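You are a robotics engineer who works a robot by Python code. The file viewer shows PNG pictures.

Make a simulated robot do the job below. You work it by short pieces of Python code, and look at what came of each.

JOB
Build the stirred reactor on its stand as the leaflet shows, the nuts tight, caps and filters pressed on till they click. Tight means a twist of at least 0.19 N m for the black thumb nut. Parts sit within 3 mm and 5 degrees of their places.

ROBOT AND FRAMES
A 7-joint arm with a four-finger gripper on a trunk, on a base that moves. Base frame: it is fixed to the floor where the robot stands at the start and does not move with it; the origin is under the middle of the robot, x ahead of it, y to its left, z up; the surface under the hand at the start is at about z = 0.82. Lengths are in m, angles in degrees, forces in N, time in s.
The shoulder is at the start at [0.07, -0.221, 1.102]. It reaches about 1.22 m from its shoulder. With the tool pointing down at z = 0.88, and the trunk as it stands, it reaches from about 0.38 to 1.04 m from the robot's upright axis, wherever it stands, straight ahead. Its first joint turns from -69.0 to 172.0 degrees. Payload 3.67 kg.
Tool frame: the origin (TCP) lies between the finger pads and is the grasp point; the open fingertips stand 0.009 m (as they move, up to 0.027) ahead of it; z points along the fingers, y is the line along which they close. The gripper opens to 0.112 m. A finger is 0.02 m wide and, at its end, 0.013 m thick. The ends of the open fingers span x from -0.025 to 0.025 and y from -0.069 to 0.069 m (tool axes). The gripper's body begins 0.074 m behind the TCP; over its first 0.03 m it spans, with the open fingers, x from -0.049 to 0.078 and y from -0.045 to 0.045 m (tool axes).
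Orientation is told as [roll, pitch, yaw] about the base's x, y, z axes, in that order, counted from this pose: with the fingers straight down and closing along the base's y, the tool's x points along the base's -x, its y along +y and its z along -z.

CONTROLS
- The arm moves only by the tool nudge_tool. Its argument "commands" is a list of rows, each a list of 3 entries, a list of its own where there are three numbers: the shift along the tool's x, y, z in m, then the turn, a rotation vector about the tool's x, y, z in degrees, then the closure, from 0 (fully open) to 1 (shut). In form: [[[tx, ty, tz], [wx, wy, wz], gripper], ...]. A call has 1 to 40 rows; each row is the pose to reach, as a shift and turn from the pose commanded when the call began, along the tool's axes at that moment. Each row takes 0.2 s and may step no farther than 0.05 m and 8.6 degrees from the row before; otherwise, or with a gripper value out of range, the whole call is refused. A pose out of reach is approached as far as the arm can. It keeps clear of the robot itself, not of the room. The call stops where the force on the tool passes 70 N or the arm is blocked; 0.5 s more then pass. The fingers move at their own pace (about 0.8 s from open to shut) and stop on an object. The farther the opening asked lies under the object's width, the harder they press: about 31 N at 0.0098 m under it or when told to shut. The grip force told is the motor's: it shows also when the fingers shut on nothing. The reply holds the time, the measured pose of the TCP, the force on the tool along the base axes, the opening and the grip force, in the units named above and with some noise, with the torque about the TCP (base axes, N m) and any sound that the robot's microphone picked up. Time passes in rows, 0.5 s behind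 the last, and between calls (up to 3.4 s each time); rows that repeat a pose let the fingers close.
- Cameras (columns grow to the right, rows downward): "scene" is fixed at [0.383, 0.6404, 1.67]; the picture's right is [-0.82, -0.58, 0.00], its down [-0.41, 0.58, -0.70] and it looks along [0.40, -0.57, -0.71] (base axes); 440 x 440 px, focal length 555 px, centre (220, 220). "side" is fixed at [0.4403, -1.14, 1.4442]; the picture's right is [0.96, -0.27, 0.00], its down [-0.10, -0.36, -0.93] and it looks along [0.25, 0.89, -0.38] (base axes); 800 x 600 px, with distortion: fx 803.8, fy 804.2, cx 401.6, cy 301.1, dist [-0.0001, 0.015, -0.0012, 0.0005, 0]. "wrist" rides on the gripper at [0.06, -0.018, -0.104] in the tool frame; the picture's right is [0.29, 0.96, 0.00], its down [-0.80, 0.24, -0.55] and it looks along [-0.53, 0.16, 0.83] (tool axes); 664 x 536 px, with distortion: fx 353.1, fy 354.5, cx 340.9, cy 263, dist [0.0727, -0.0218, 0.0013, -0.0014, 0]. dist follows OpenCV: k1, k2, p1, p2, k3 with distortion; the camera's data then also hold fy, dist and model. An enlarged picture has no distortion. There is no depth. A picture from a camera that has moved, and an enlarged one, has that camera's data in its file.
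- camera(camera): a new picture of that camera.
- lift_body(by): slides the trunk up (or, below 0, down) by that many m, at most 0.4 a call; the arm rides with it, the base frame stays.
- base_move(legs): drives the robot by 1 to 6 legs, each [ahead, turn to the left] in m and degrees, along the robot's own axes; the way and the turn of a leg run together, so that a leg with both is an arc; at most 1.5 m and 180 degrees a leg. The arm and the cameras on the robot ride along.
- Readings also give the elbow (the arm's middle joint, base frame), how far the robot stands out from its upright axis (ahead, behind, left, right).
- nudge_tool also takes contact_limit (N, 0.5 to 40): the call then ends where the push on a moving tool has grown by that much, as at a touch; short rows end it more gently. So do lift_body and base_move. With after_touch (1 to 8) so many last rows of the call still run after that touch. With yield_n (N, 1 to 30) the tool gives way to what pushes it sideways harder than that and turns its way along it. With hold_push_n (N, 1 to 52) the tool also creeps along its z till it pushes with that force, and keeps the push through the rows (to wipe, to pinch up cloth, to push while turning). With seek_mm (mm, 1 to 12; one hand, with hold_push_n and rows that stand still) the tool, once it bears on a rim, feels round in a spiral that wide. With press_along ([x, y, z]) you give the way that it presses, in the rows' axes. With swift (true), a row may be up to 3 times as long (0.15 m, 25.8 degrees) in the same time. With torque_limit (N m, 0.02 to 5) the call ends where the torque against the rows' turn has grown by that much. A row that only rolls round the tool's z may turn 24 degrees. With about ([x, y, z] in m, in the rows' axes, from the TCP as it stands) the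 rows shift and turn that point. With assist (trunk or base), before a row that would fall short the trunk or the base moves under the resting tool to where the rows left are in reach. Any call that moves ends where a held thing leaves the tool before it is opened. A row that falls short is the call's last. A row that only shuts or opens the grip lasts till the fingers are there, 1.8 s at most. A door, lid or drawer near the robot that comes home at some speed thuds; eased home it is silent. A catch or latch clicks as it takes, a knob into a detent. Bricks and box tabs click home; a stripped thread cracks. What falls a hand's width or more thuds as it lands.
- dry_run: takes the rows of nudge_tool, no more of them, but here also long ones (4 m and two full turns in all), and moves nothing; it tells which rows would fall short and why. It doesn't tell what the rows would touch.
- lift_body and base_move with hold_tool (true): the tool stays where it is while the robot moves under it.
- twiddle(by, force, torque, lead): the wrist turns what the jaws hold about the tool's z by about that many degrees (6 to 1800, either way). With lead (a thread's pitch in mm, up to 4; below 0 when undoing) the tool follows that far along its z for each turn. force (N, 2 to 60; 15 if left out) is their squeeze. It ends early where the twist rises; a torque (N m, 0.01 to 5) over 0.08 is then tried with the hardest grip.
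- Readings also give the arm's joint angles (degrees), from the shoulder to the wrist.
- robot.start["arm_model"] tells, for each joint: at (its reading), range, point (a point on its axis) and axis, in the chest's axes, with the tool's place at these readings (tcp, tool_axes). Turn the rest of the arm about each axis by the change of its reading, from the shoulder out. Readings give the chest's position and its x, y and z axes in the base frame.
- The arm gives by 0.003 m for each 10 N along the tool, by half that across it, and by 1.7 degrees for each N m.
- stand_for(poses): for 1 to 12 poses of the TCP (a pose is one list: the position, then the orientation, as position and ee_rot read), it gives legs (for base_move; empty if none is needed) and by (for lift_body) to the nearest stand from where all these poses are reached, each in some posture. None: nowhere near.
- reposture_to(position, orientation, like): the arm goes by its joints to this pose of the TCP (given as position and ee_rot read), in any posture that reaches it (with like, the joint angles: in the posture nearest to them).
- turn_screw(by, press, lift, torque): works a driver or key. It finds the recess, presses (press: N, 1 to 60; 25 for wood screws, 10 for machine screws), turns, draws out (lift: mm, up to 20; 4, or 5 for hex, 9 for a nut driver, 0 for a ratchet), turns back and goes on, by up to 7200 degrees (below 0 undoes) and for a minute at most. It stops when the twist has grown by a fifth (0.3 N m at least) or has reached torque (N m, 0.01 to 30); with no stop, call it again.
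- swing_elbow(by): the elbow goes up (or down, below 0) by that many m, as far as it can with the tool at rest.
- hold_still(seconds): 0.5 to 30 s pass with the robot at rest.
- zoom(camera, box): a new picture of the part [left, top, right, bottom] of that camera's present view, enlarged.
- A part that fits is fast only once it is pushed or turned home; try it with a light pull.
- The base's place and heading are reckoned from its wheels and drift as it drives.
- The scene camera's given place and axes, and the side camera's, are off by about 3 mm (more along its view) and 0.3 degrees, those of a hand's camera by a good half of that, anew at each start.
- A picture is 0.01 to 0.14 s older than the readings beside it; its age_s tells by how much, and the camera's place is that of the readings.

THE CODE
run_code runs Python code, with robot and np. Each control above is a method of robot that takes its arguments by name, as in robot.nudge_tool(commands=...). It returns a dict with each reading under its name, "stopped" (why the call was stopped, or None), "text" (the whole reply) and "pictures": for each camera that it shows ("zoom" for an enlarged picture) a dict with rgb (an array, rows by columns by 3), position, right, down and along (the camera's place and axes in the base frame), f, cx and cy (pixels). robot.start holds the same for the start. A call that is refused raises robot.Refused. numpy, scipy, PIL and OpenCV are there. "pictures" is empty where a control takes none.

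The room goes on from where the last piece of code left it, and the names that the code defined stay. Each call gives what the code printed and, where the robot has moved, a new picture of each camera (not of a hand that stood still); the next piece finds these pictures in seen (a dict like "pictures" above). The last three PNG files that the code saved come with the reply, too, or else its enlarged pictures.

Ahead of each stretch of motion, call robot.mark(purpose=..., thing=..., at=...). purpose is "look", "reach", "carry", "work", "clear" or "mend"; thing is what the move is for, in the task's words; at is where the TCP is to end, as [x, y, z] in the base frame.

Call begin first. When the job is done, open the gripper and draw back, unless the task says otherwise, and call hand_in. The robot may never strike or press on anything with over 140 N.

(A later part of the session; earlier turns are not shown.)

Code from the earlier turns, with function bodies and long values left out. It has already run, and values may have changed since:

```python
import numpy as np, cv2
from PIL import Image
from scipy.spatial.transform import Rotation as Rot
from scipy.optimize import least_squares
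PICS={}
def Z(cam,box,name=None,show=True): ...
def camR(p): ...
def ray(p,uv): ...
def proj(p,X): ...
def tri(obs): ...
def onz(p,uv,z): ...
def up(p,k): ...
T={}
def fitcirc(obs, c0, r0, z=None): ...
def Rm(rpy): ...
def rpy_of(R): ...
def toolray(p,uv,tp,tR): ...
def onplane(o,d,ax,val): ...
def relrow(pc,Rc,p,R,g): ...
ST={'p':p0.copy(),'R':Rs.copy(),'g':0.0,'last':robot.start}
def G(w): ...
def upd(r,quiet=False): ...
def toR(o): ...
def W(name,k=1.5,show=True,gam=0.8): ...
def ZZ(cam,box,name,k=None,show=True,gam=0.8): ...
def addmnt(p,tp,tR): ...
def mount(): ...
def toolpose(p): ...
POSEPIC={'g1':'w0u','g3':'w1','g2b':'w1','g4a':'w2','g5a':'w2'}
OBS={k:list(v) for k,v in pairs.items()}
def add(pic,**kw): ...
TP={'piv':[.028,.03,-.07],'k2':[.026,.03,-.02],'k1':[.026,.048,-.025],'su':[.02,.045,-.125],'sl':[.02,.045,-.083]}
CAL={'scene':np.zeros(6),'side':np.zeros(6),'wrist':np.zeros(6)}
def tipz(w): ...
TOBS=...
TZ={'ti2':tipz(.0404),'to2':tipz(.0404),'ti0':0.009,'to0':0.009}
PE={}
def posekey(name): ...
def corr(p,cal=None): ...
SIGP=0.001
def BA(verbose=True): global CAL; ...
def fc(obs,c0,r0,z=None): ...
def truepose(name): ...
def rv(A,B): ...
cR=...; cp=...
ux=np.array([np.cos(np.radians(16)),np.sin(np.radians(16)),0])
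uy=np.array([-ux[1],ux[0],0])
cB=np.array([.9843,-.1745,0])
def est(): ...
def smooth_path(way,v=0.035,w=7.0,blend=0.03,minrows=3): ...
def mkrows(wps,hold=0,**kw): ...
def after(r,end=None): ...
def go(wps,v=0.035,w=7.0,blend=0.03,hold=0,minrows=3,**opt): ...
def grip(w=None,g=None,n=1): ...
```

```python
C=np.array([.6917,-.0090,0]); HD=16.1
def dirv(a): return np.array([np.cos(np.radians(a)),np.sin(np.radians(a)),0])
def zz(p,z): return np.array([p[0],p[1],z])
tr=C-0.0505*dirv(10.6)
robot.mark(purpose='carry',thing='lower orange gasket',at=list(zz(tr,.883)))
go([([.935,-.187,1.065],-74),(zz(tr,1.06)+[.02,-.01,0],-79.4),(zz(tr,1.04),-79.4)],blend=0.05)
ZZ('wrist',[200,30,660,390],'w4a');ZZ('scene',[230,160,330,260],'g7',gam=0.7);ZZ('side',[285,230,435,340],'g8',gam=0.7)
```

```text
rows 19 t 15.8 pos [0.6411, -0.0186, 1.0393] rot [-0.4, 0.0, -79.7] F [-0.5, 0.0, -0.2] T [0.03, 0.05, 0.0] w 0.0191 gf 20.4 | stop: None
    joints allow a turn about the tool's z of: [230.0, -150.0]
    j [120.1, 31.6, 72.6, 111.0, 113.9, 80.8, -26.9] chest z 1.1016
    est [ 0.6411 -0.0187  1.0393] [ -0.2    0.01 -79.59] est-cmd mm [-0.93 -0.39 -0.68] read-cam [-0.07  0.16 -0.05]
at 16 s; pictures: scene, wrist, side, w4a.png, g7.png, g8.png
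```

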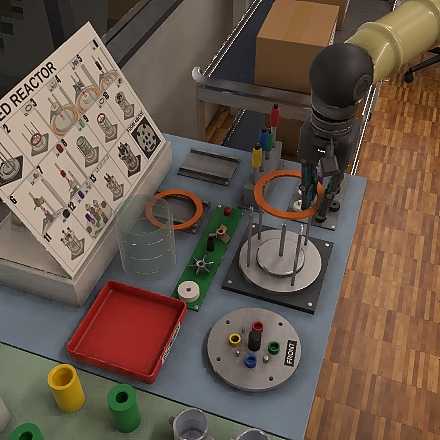

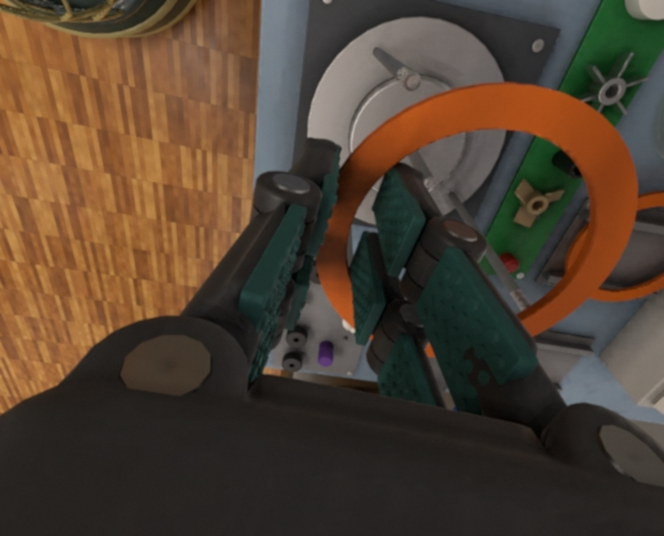

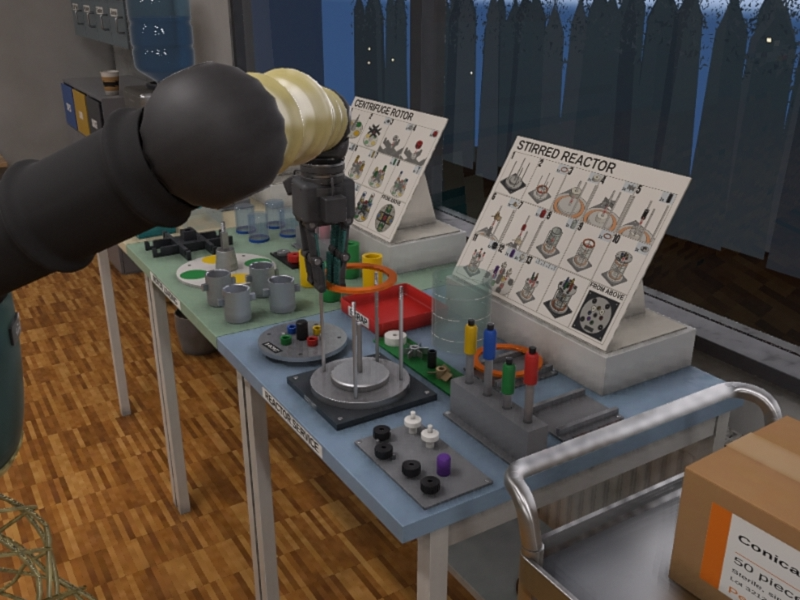

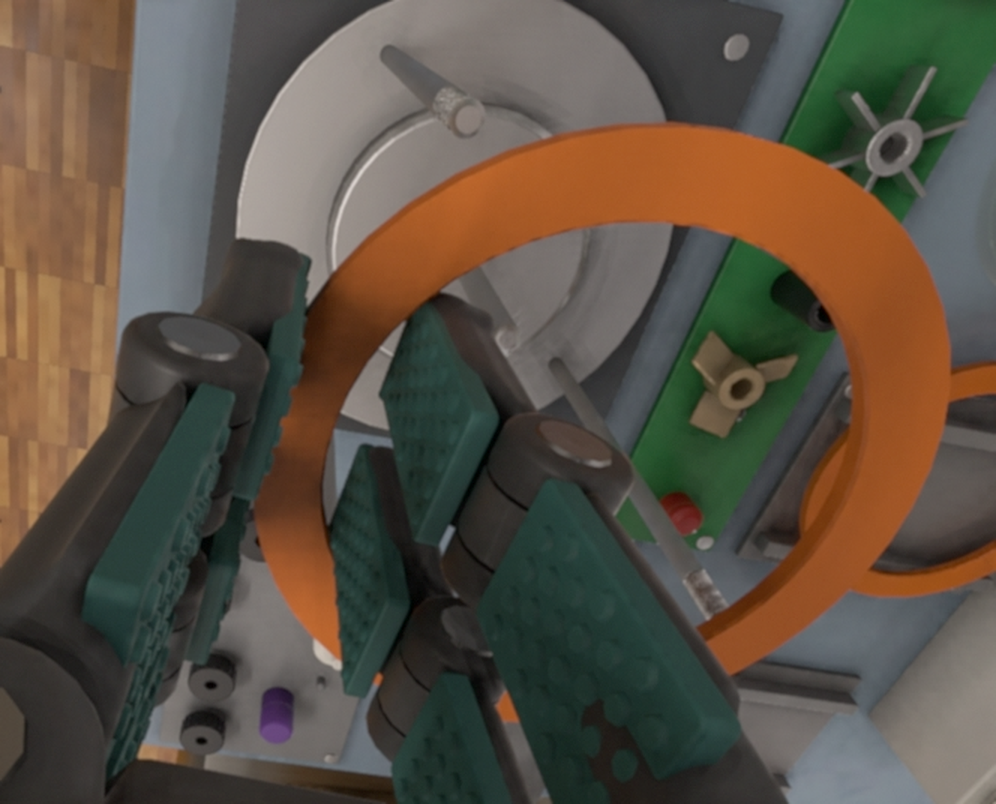

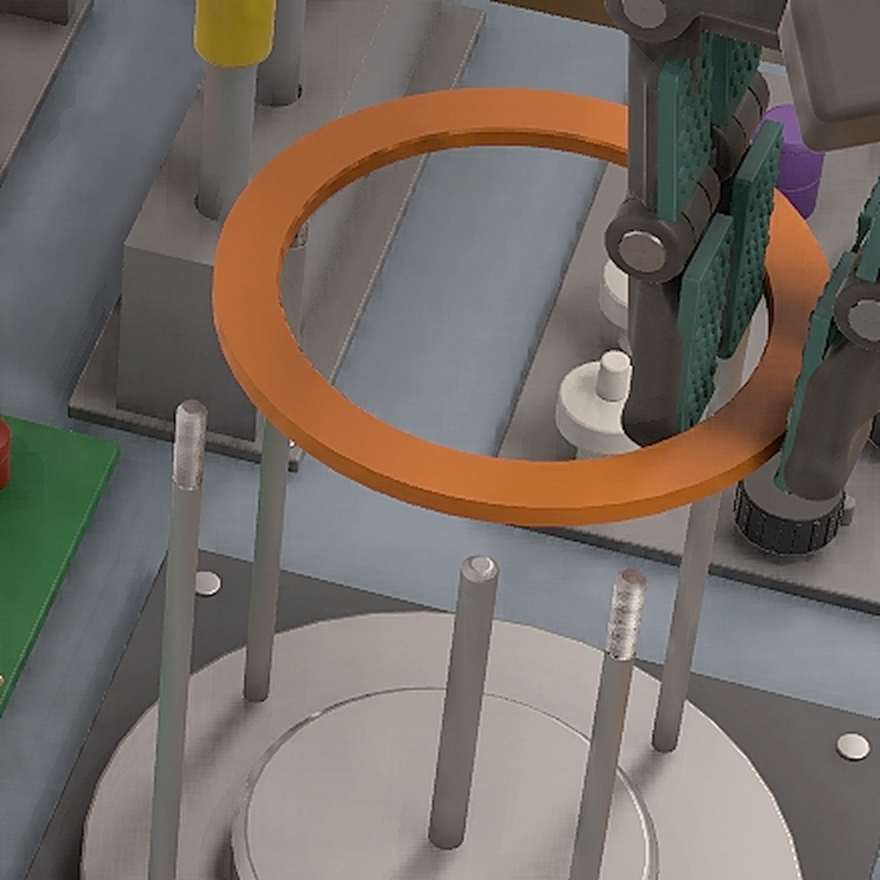

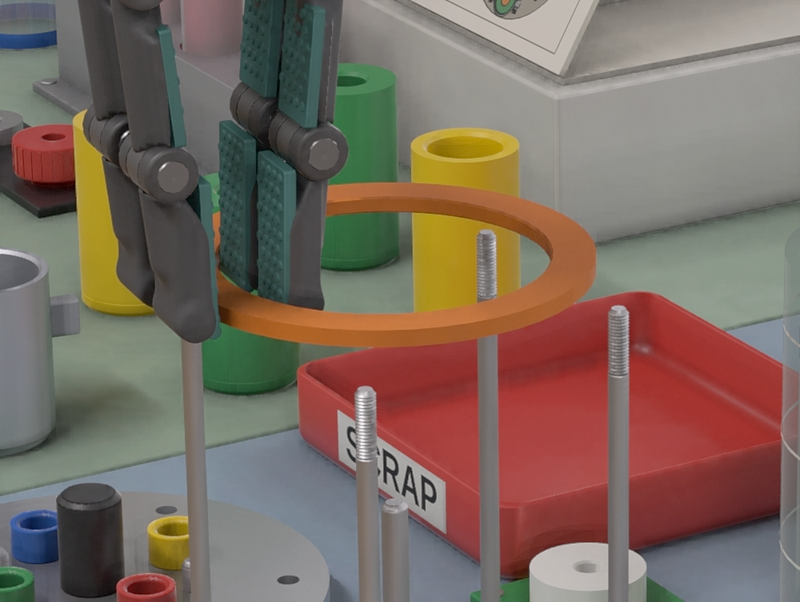

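```python
POSEPIC.update(g6='w3a',g7='w4a',g8='w4a')
add('w4a',FL_top=(467,119),scr_BL=(736,47),rush_top=(894,147),prop_top=(741,387),strip2=(705,542),shaft_top=(507,342),nut3=(210,684),nut4=(201,741))
add('w3a',ringBs=(420,101)); add('s1',BR_top=(605,133)); add('c3',BR_top=(357,617))
TP['k3']=[.026,.023,-.022]
TOBS+=[('g7','k3',1,1,(643,252)),('g8','k3',-1,-1,(172,177)),('g8','k3',-1,1,(323,154)),('w4a','k3',1,-1,(198,338)),('w4a','k3',1,1,(575,444)),
('w3a','k3',1,-1,(228,340)),('w3a','k3',1,1,(657,461)),('g6','k3',1,1,(406,391)),('g6','k3',1,-1,(613,437)),('g6','piv',1,1,(379,166)),('g6','piv',1,-1,(646,224))]
TOBS=[t for t in TOBS if t[4]!=(462,565)]
BA(['shaft_top','shaft_bot','FL_top','FR_top','BL_top','BR_top','k3'])
print('out',fc([('g7',[(212,290),(505,88),(550,506),(300,150),(300,412)]),('g8',[(596,255),(400,182),(400,314),(540,290)]),('w4a',[(655,123),(949,380),(256,490),(400,210),(870,185),(850,585)])],[.69,0,1.02],.06))
print('in',fc([('g7',[(278,285),(505,128),(550,461)]),('g8',[(552,250),(400,197),(400,298)]),('w4a',[(650,221),(871,410),(322,480),(450,283)])],[.69,0,1.02],.06))
print(truepose('w4a')[0],ST['cp'])
```

```text
rms 0.5575090915037002
scene [ 0.91 -0.21  3.93] [-0.08  -0.171  0.306] sd [1.03 1.09 1.83]
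side [0.88 0.27 1.5 ] [-0.061 -0.046  0.03 ] sd [1.57 1.89 2.19]
wrist [-1.64 -0.37  2.81] [-0.017  0.178 -0.031] sd [0.18 0.24 0.54]
 pose [0.6127 0.0378 1.1441] [-0.49  0.37 -0.45] [ 0.04 -0.12 -0.05] sd [0.53 0.53 0.62]
 pose [0.5827 0.1363 1.2212] [-0.55 -0.18  1.34] [-0.06 -0.1   0.04] sd [0.56 0.57 0.68]
 pose [0.3718 0.3021 1.2574] [ 0.57 -0.02  0.49] [-0.02 -0.05  0.05] sd [0.74 0.73 0.87]
 pose [ 0.9029 -0.133   1.0046] [-0.42 -0.38 -1.42] [ 0.01 -0.   -0.06] sd [0.65 0.61 0.69]
 pose [ 0.901  -0.1354  0.9642] [0.88 0.35 0.13] [-0.01  0.01 -0.01] sd [0.67 0.63 0.69]
  outlier knob_top w1a [0.5 2.7]
  outlier to2 g4a [-3.9 -0.4]
shaft_top [ 0.6921 -0.009   0.9401] [0.56 0.57 0.76]
shaft_bot [ 0.692  -0.0089  0.854 ] [0.57 0.59 0.81]
FL_top [0.6406 0.0325 1.0023] [0.55 0.55 0.76]
BL_top [0.7336 0.0427 1.0023] [0.55 0.55 0.75]
FR_top [ 0.6706 -0.0713  1.0023] [0.56 0.59 0.73]
BR_top [ 0.7546 -0.0299  1.0021] [0.57 0.6  0.74]
k3 [ 0.0262  0.0221 -0.0217] [0.25 0.12 0.49]
out (array([ 0.6896, -0.0078,  0.0593,  1.0199]), np.float64(1.91))
in (array([ 0.69  , -0.0077,  0.0468,  1.0197]), np.float64(2.25))
[ 0.6407 -0.0184  1.0389] [ 0.6421 -0.0183  1.04  ]
at 16 s; pictures: none, as the robot has not moved
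```

```python
def fit3(groups,c0,radii,fixr=False,dz=None,tilt=True,prior=None):
    # groups: per circle a list of (pic, points); circles are coaxial, dz apart along the axis
    dz=dz or [0]*len(groups)
    rays=[[ray(corr(p),uv) for p,pts in g for uv in pts] for g in groups]
    def res(v):
        n=np.array([v[3],v[4],1.]) if tilt else np.array([0,0,1.]); n/=np.linalg.norm(n); out=[]
        for i,g in enumerate(rays):
            c=v[:3]+n*dz[i]; r=radii[i] if fixr else v[5+i]
            for o,d in g:
                X=o+d*((c-o)@n)/(d@n); rad=(X-c)/np.linalg.norm(X-c); tan=np.cross(n,rad); m=np.cross(tan,d); m/=np.linalg.norm(m)
                out.append((np.linalg.norm(X-c)-r)*abs(m@rad)*1000)
        return np.array(out+[v[3]*1e-2,v[4]*1e-2])
    s=least_squares(res,np.r_[c0,0,0,[] if fixr else radii],x_scale=0.001)
    print('centre',s.x[:3],'axis lean deg (x,y)',np.round(np.degrees(s.x[3:5]),2),'r',s.x[5:],'rms',round(float(np.sqrt(np.mean(s.fun**2))),2)); return s.x
v=fit3([[('g7',[(212,290),(505,88),(550,506),(300,150),(300,412)]),('g8',[(596,255),(400,182),(400,314),(540,290)]),('w4a',[(655,123),(949,380),(256,490),(400,210),(870,185),(850,585)])],
[('g7',[(278,285),(505,128),(550,461)]),('g8',[(552,250),(400,197),(400,298)]),('w4a',[(650,221),(871,410),(322,480),(450,283)])]],[.69,0,1.02],[.06,.048])
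tp,tR=truepose('w4a'); print(tR.T@(v[:3]-tp), rpy_of(tR))
```

```text
centre [ 0.6898 -0.0084  1.0203] axis lean deg (x,y) [1.77 1.2 ] r [0.0604 0.0482] rms 0.81
[0.001  0.0502 0.0185] [ -0.1049   0.0287 -79.661 ]
at 16 s; pictures: none, as the robot has not moved
```

```python
def circ(c,r,n=(0,0,1),N=90):
    n=np.array(n,float);n/=np.linalg.norm(n);a=np.cross([0,1,0],n);a/=np.linalg.norm(a);b=np.cross(n,a);t=np.linspace(0,2*np.pi,N,endpoint=False)
    return np.array(c)+r*(np.outer(np.cos(t),a)+np.outer(np.sin(t),b))
def overlay(name,sets,out=None,gam=0.75):
    q=corr(name); im=np.ascontiguousarray((255*(q['rgb']/255.)**gam).astype(np.uint8))
    cols=[(0,255,0),(0,255,255),(255,0,255),(255,255,0)]
    for i,S in enumerate(sets):
        for u,v in proj(q,S):
            if abs(u)<5000 and abs(v)<5000: cv2.circle(im,(int(round((u-.5)*16)),int(round((v-.5)*16))),20,cols[i%4],-1,cv2.LINE_AA,4)
    Image.fromarray(im).save((out or name+'_o')+'.png')
c=tp+tR@np.array([0.001,.0505,.0205]);print(c)
for n in ('g7','g8','w4a'): overlay(n,[circ(c,.0603,-tR[:,2]),circ(c,.048,-tR[:,2])])
```

```text
[ 0.6901 -0.0083  1.0183]
at 16 s; pictures: g7_o.png, g8_o.png, w4a_o.png
```

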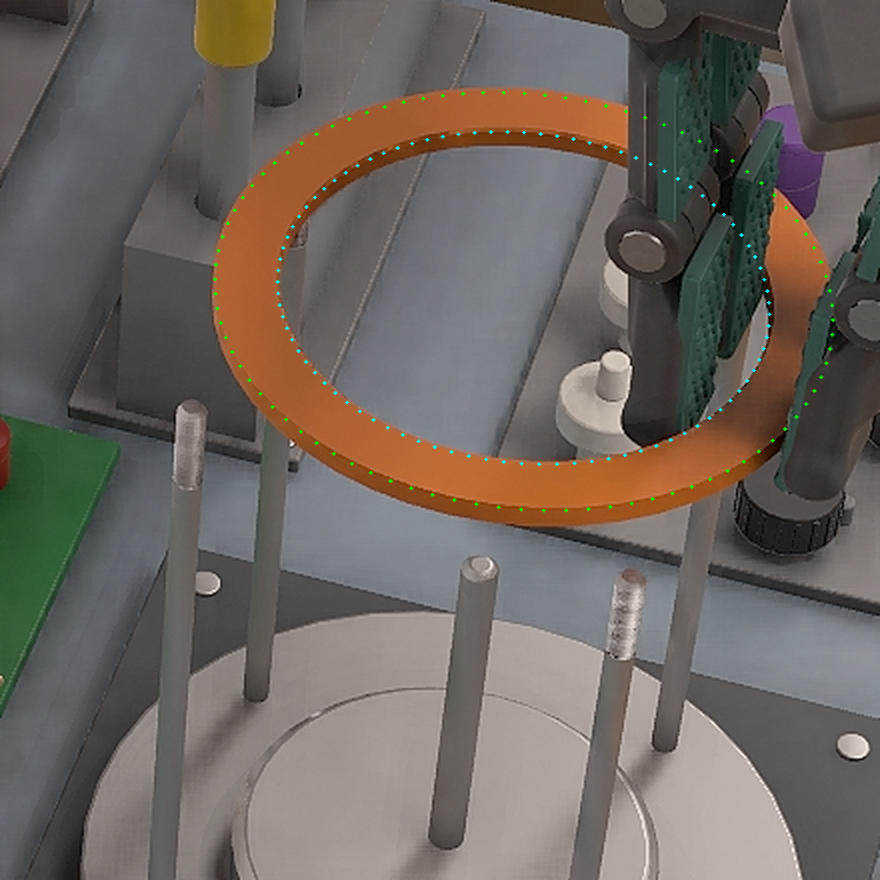

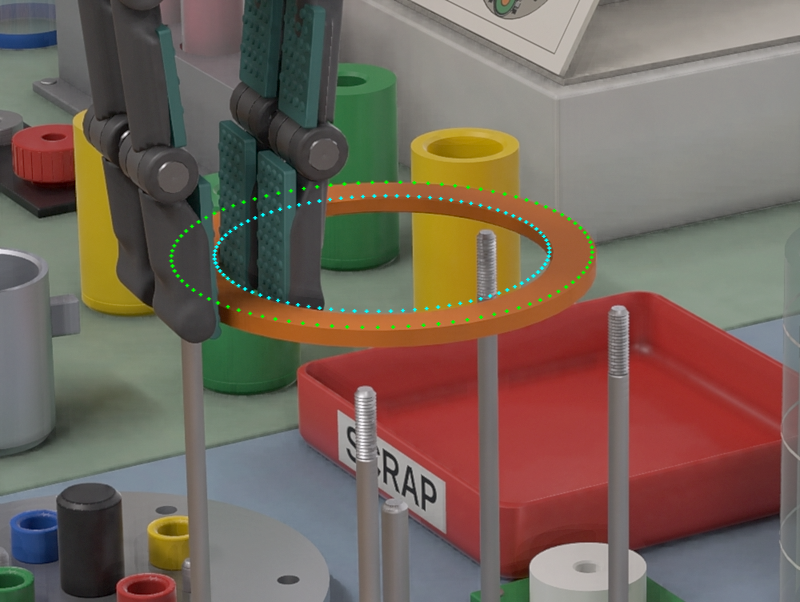

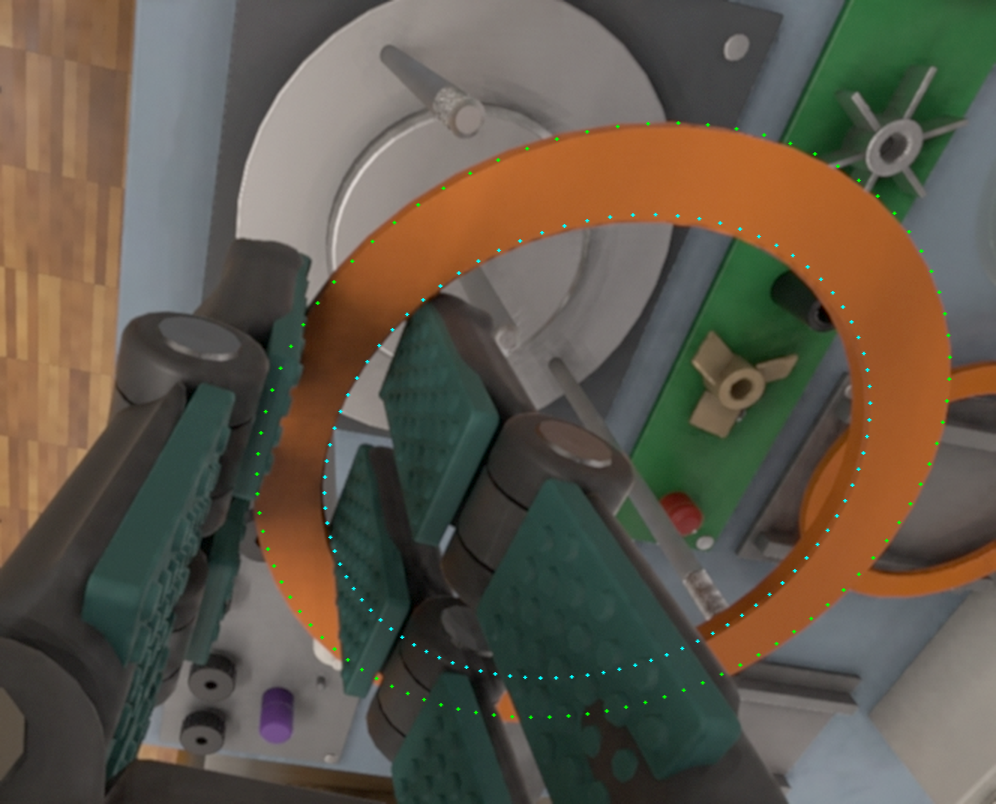

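```python
C=np.array([.6920,-.0090,0])
tr=np.array([.6437,-.0186,0])
go([(zz(tr,1.03),),(zz(tr,.925),)],v=0.016,blend=0.005)
ZZ('wrist',[200,30,660,390],'w5a');ZZ('scene',[235,165,355,285],'g7',gam=0.6);ZZ('side',[265,235,435,385],'g8',gam=0.6)
```

```text
rows 11 t 18.4 pos [0.6433, -0.018, 0.9261] rot [-0.4, 0.0, -79.7] F [-0.4, -0.1, -0.8] T [0.0, 0.03, 0.01] w 0.0191 gf 20.0 | stop: None
    joints allow a turn about the tool's z of: [240.0, -150.0]
    j [113.3, 30.9, 67.7, 113.3, 105.3, 73.7, -24.1] chest z 1.102
    est [ 0.6432 -0.0186  0.9256] [ -0.24   0.09 -79.63] est-cmd mm [-0.45  0.    0.57] read-cam [0.11 1.2  1.05]
at 18 s; pictures: scene, wrist, side, w5a.png, g7.png, g8.png
```

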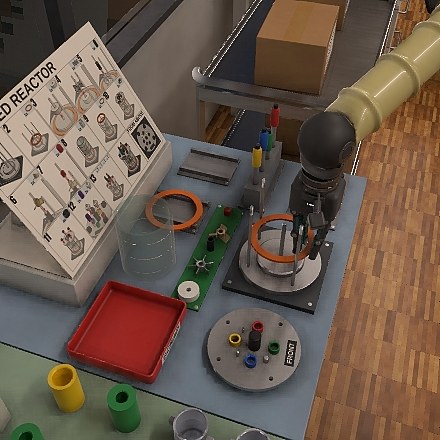

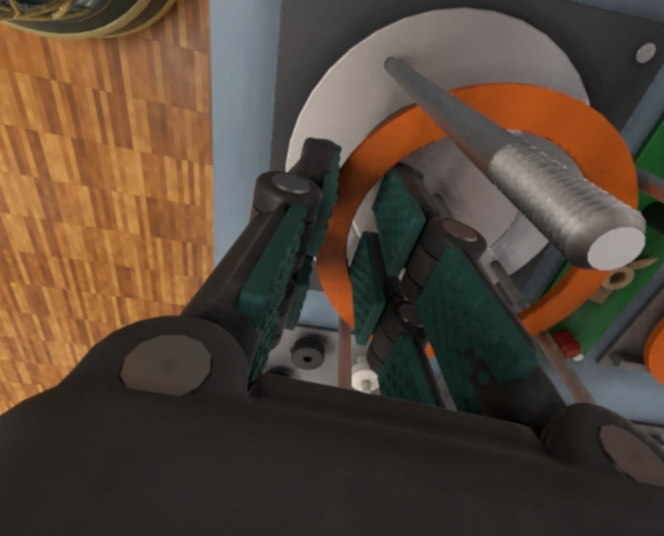

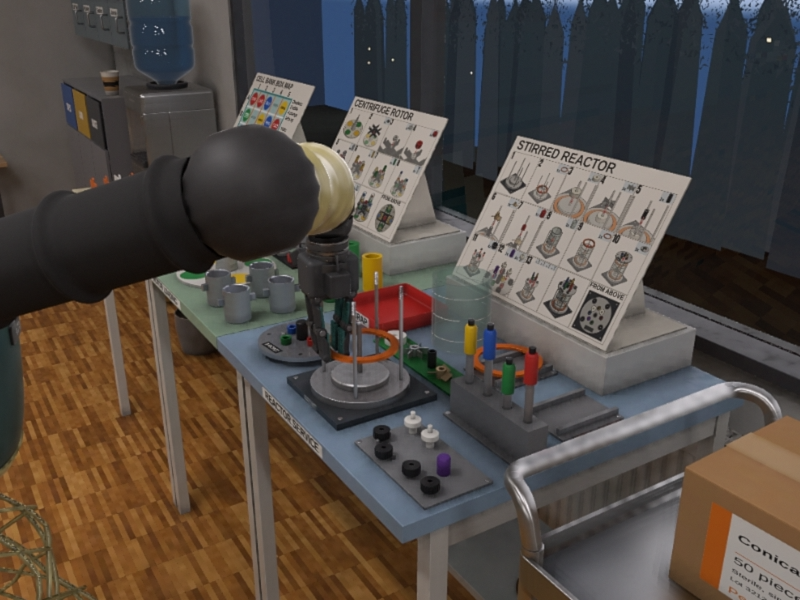

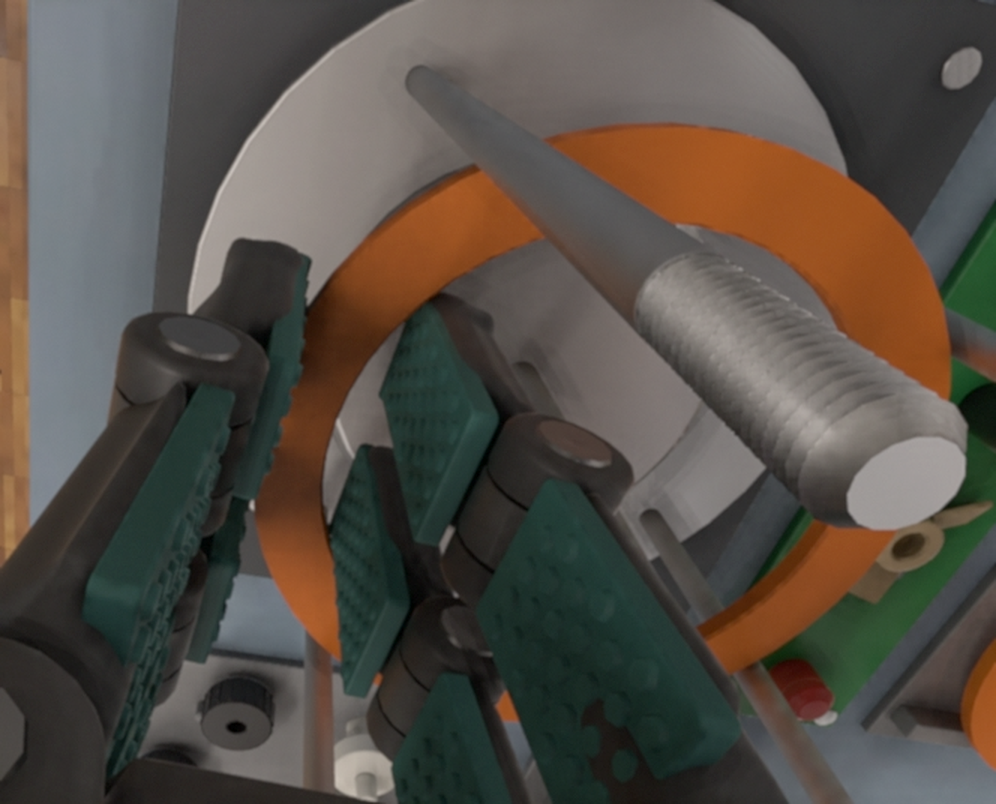

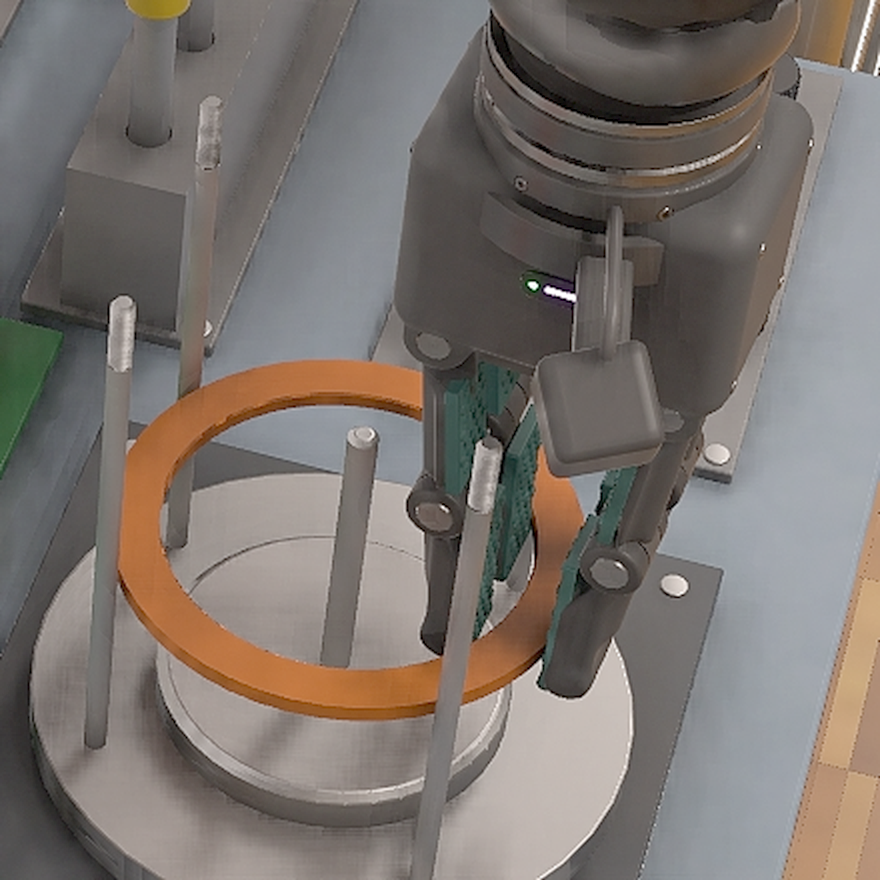

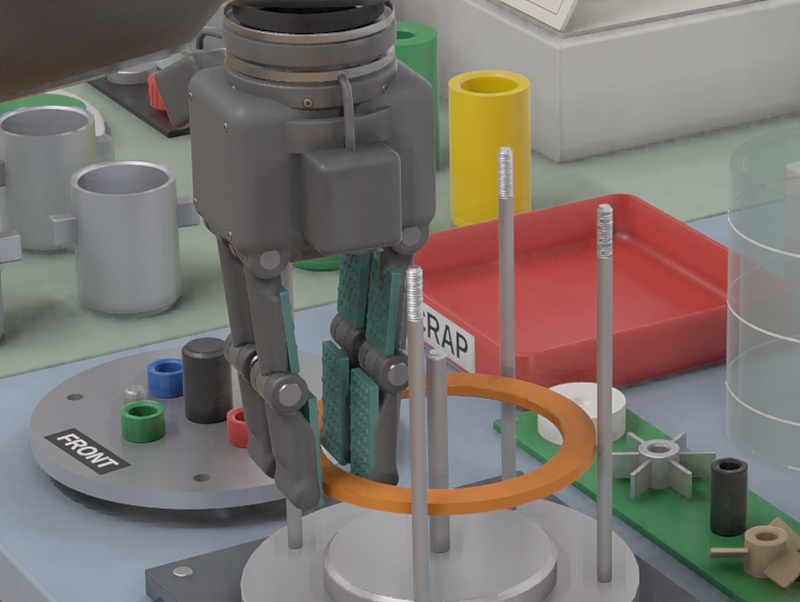

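```python
TOBS=[t for t in TOBS if t[0] not in('g7','g8')]
POSEPIC.update(g7='w5a',g8='w5a')
TOBS+=[('g7','k3',1,1,(432,514)),('g7','k3',1,-1,(610,572)),('g7','piv',1,1,(432,346)),('g8','k3',-1,-1,(288,394)),('g8','k3',-1,1,(397,373)),('g8','piv',-1,-1,(269,261)),('g8','piv',-1,1,(411,236))]
add('w5a',FL_top=(906,482),scr_BL=(962,68),nut1=(235,727),prop_top=(909,544))
add('g7',BR_top=(210,103),scr_FR=(674,584))
BA(['shaft_top','shaft_bot','FL_top','FR_top','BL_top','BR_top','k3'])
tp,tR=truepose('w5a');print(tp,rpy_of(tR),'ring',tp+tR@np.array([0.001,.0505,.0205]))
for k in('FL_top','FR_top','shaft_top'): print(k,tR.T@(T[k]-tp))
_ZZ2=ZZ
def ZZ(cam,box,name,k=None,show=True,gam=0.75):
    assert name not in PICS or name.startswith('t'), 'name in use'
    q=_ZZ2(cam,box,name,k,show,gam)
    if cam!='wrist':
        w=robot.camera(camera='wrist')['pictures']['wrist']; w['cam']='wrist'; PICS['_'+name]=w; POSEPIC[name]='_'+name
    return q
```

```text
rms 0.5697626318588246
scene [1.3  0.12 3.64] [-0.095 -0.158  0.299] sd [1.01 1.07 1.82]
side [0.99 0.21 1.49] [-0.062 -0.032  0.026] sd [1.55 1.88 2.17]
wrist [-1.6  -0.44  2.68] [ 0.     0.164 -0.03 ] sd [0.17 0.23 0.52]
 pose [0.6127 0.0378 1.1441] [-0.38  0.4  -0.44] [ 0.03 -0.04 -0.05] sd [0.52 0.5  0.69]
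 pose [0.6148 0.0372 1.0299] [0.63 0.43 0.02] [-0.03 -0.06 -0.01] sd [0.5  0.48 0.54]
 pose [0.5827 0.1363 1.2212] [-0.82 -0.29  1.35] [-0.05 -0.1   0.04] sd [0.53 0.54 0.63]
 pose [0.3718 0.3021 1.2574] [ 0.35 -0.06  0.46] [-0.02 -0.05  0.05] sd [0.7  0.72 0.86]
 pose [ 0.9029 -0.133   1.0046] [-0.58 -0.55 -1.4 ] [ 0.03 -0.01 -0.05] sd [0.63 0.59 0.62]
 pose [ 0.901  -0.1354  0.9642] [0.72 0.19 0.13] [ 0.    0.01 -0.01] sd [0.64 0.61 0.64]
  outlier knob_top w1a [0.5 2.7]
  outlier to2 g4a [-3.7 -0.4]
shaft_top [ 0.6919 -0.0089  0.9402] [0.52 0.54 0.71]
shaft_bot [ 0.6918 -0.0088  0.8541] [0.53 0.55 0.75]
FL_top [0.6405 0.0326 1.0025] [0.5  0.5  0.69]
BL_top [0.7334 0.0428 1.0024] [0.52 0.52 0.7 ]
FR_top [ 0.6703 -0.0712  1.0024] [0.52 0.56 0.69]
BR_top [ 0.7545 -0.0299  1.0022] [0.52 0.54 0.68]
k3 [ 0.0262  0.0222 -0.0217] [0.25 0.12 0.48]
[ 0.6438 -0.0186  0.9252] [ -0.2072   0.0425 -79.6495] ring [ 0.6933 -0.0085  0.9045]
FL_top [ 0.051   0.0056 -0.0773]
FR_top [-0.0565  0.0163 -0.0772]
shaft_top [ 0.0009  0.049  -0.0151]
at 18 s; pictures: none, as the robot has not moved
```

```python
tr=np.array([.6428,-.0189,0])
go([(zz(tr,.915),),(zz(tr,.8822),)],v=0.008,blend=0.005,contact_limit=4)
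ZZ('wrist',[200,30,660,390],'w6a');ZZ('scene',[235,200,335,300],'t1');ZZ('side',[295,320,428,420],'t2')
```

```text
rows 9 t 20.7 pos [0.6422, -0.0178, 0.8832] rot [-0.4, -0.1, -79.7] F [-0.8, 0.3, -0.2] T [0.0, 0.02, 0.0] w 0.0191 gf 20.1 | stop: None
    joints allow a turn about the tool's z of: [240.0, -150.0]
    j [111.0, 30.3, 65.6, 113.8, 102.1, 71.0, -22.9] chest z 1.1021
    est [ 0.6427 -0.0184  0.8828] [ -0.3   -0.02 -79.54] est-cmd mm [-0.07  0.47  0.59] read-cam [-1.06  1.26  0.81]
at 21 s; pictures: scene, wrist, side, w6a.png, t1.png, t2.png
```

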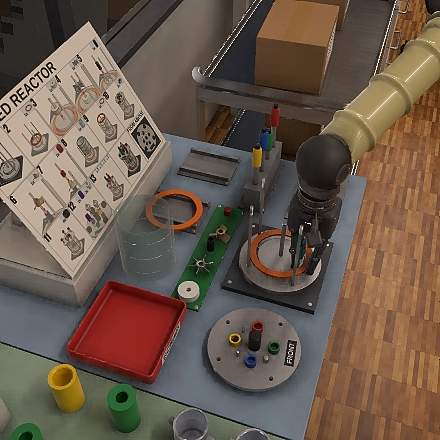

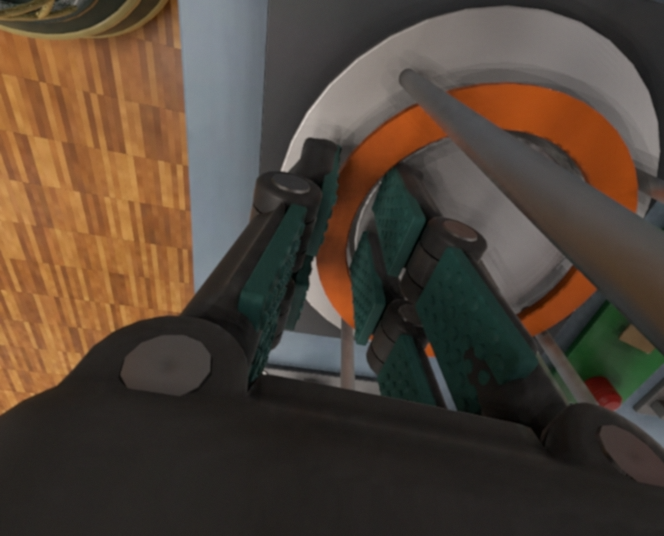

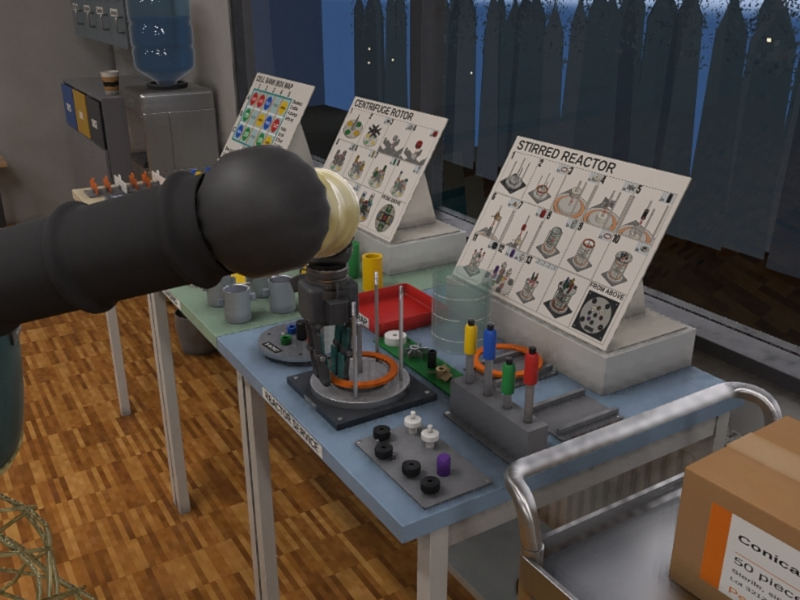

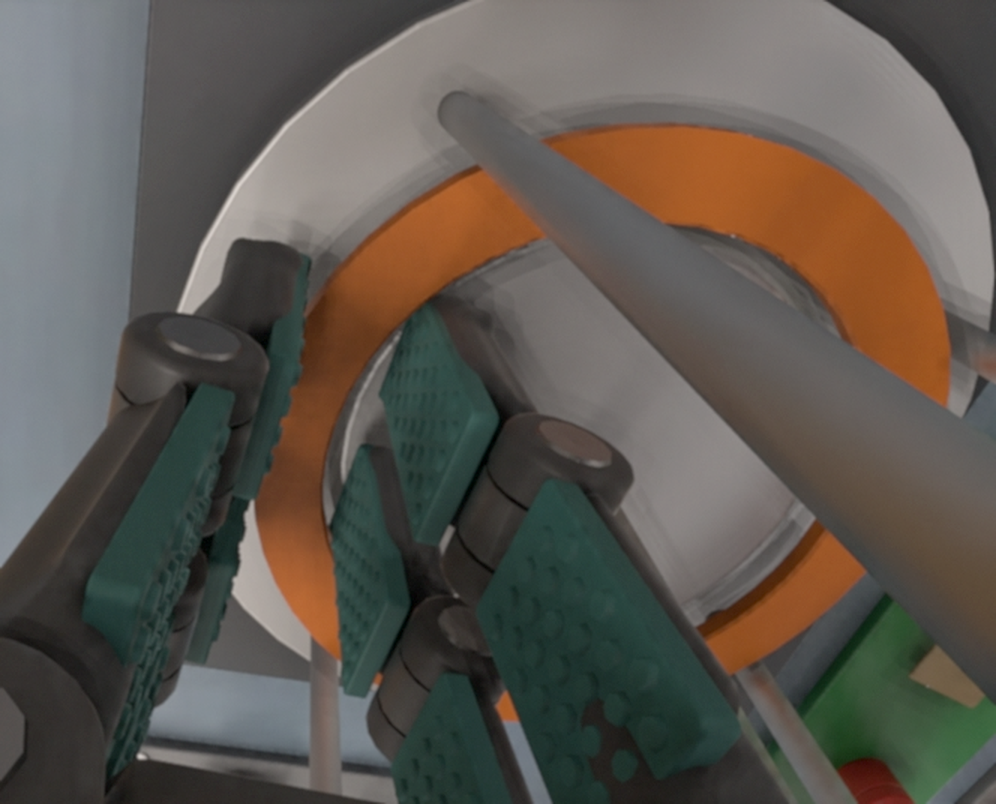

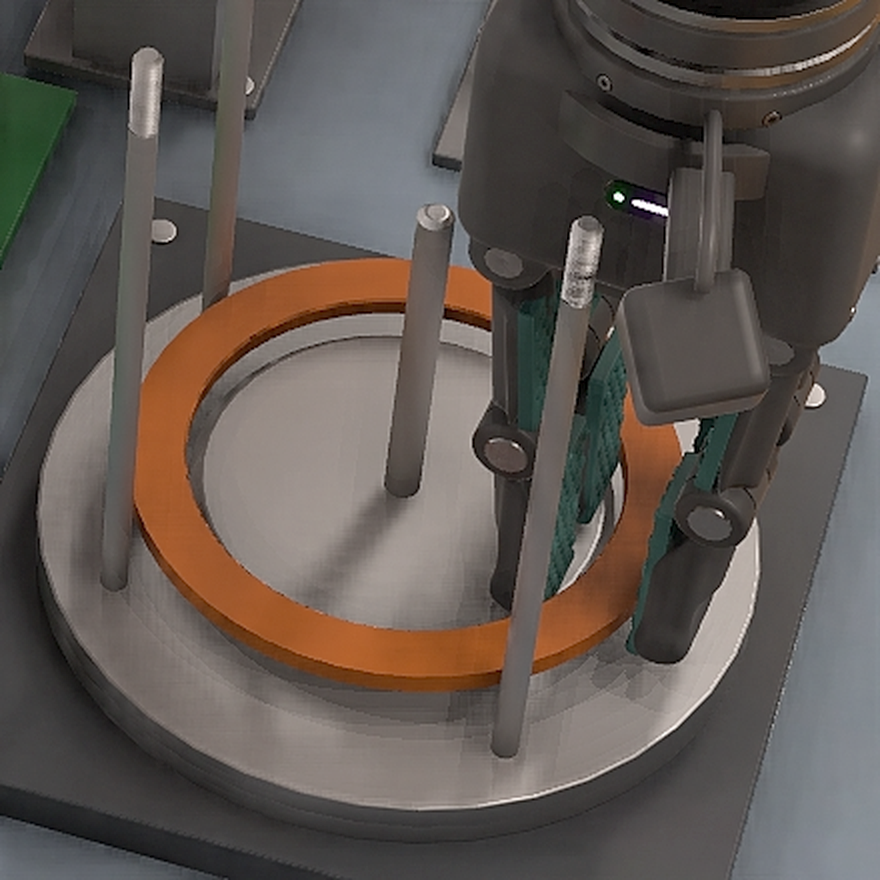

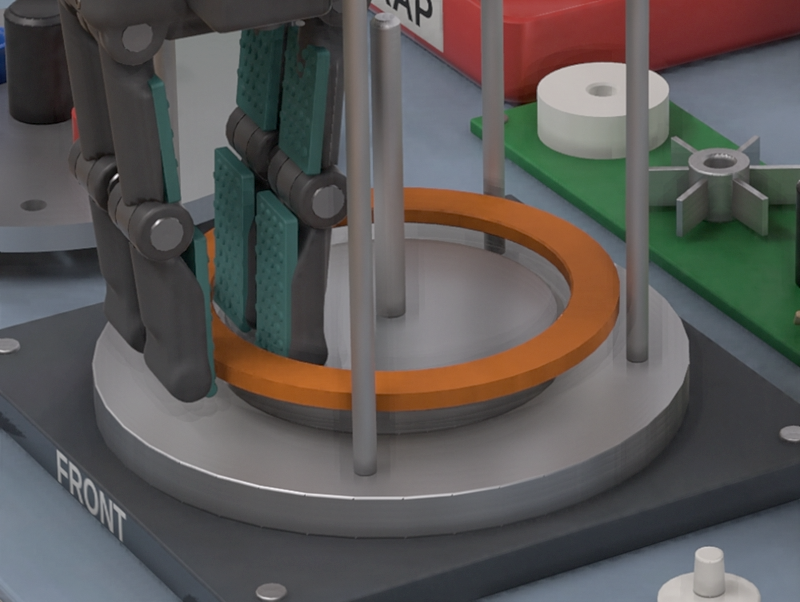

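```python
C=np.array([.6919,-.0089,0])
v=fit3([[('t1',[(134,465),(400,259),(440,675),(220,300),(220,612)]),('t2',[(619,290),(420,188),(420,393),(560,355)])],
[('t1',[(185,460),(400,298),(440,630)]),('t2',[(571,285),(420,204),(420,371)])]],[.69,0,.86],[.06,.048],tilt=False)
c=zz(C,v[2])
for n in ('t1','t2'): overlay(n,[circ(c,.0603),circ(c,.048),circ(zz(C,.8541),.0447)])
```

```text
centre [ 0.6916 -0.0096  0.8621] axis lean deg (x,y) [ 0. -0.] r [0.0608 0.0486] rms 0.38
at 21 s; pictures: t1_o.png, t2_o.png
```

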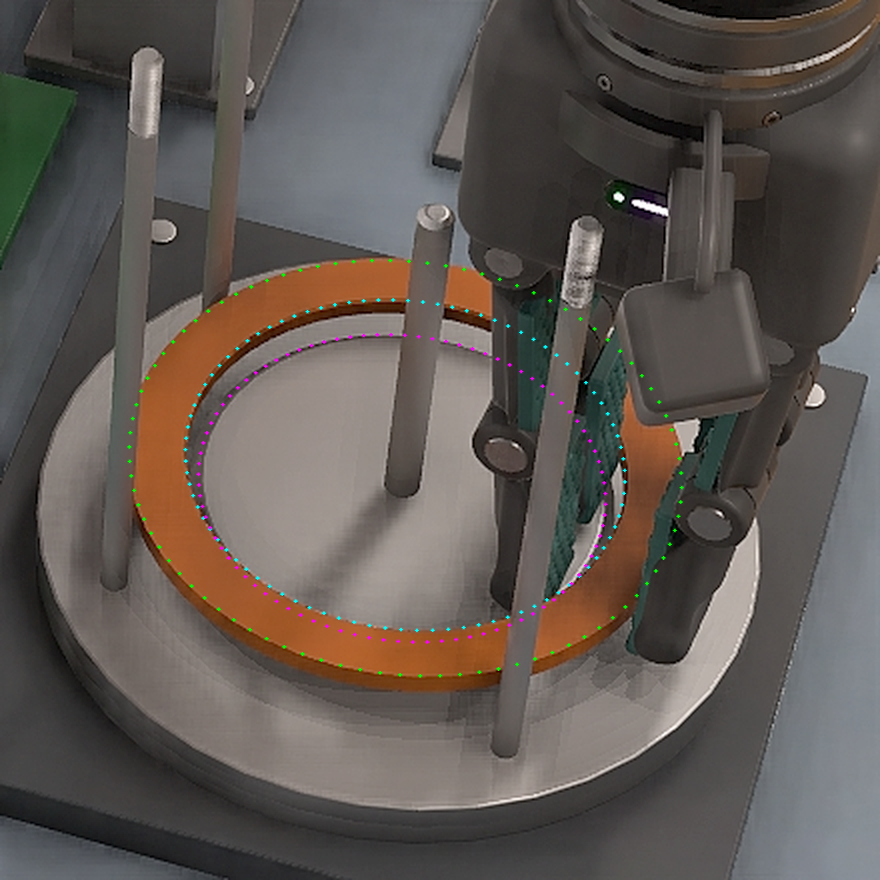

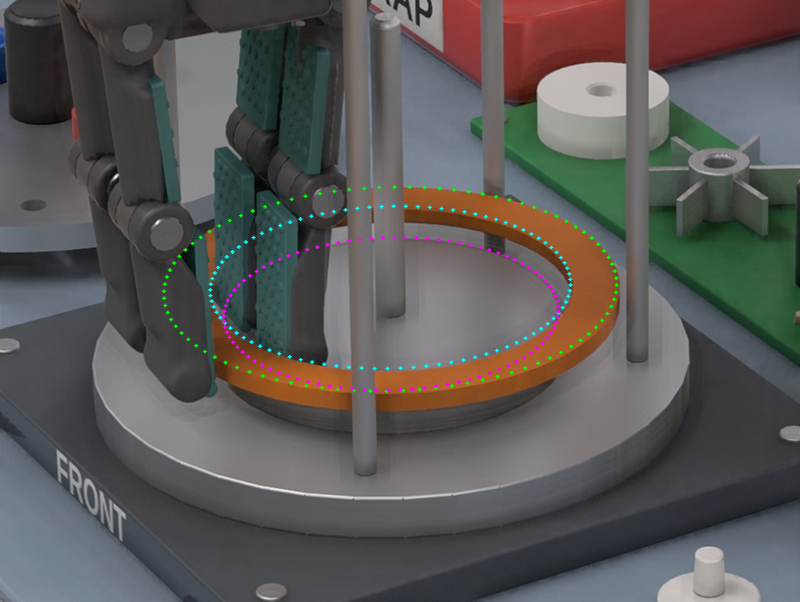

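```python
robot.mark(purpose='clear',thing='lower orange gasket',at=list(zz(tr,1.05)))
grip(0.029)
ZZ('scene',[235,200,335,300],'t1');ZZ('side',[295,320,428,420],'t2')
c=zz(C,.8471)
for n in ('t1','t2'): overlay(n,[circ(c,.0606),circ(c,.0484)],out=n)
```

```text
t 21.3 pos [0.6424, -0.0182, 0.8834] rot [-0.2, 0.0, -79.7] F [0.3, 0.6, 0.7] T [-0.03, 0.02, 0.01] w 0.0285 gf 0.0 | stop: None
    mean force: [-0.12, -0.1, 1.09] / joints allow a turn about the tool's z of: [240.0, -150.0]
    j [111.0, 30.4, 65.6, 113.8, 102.1, 71.0, -22.9] chest z 1.1021
    est [ 0.6429 -0.0187  0.883 ] [ -0.31  -0.01 -79.58] est-cmd mm [0.1  0.16 0.79] read-cam [-1.01  1.09  0.83]
at 21 s; pictures: scene, wrist, side, t1.png, t2.png
```

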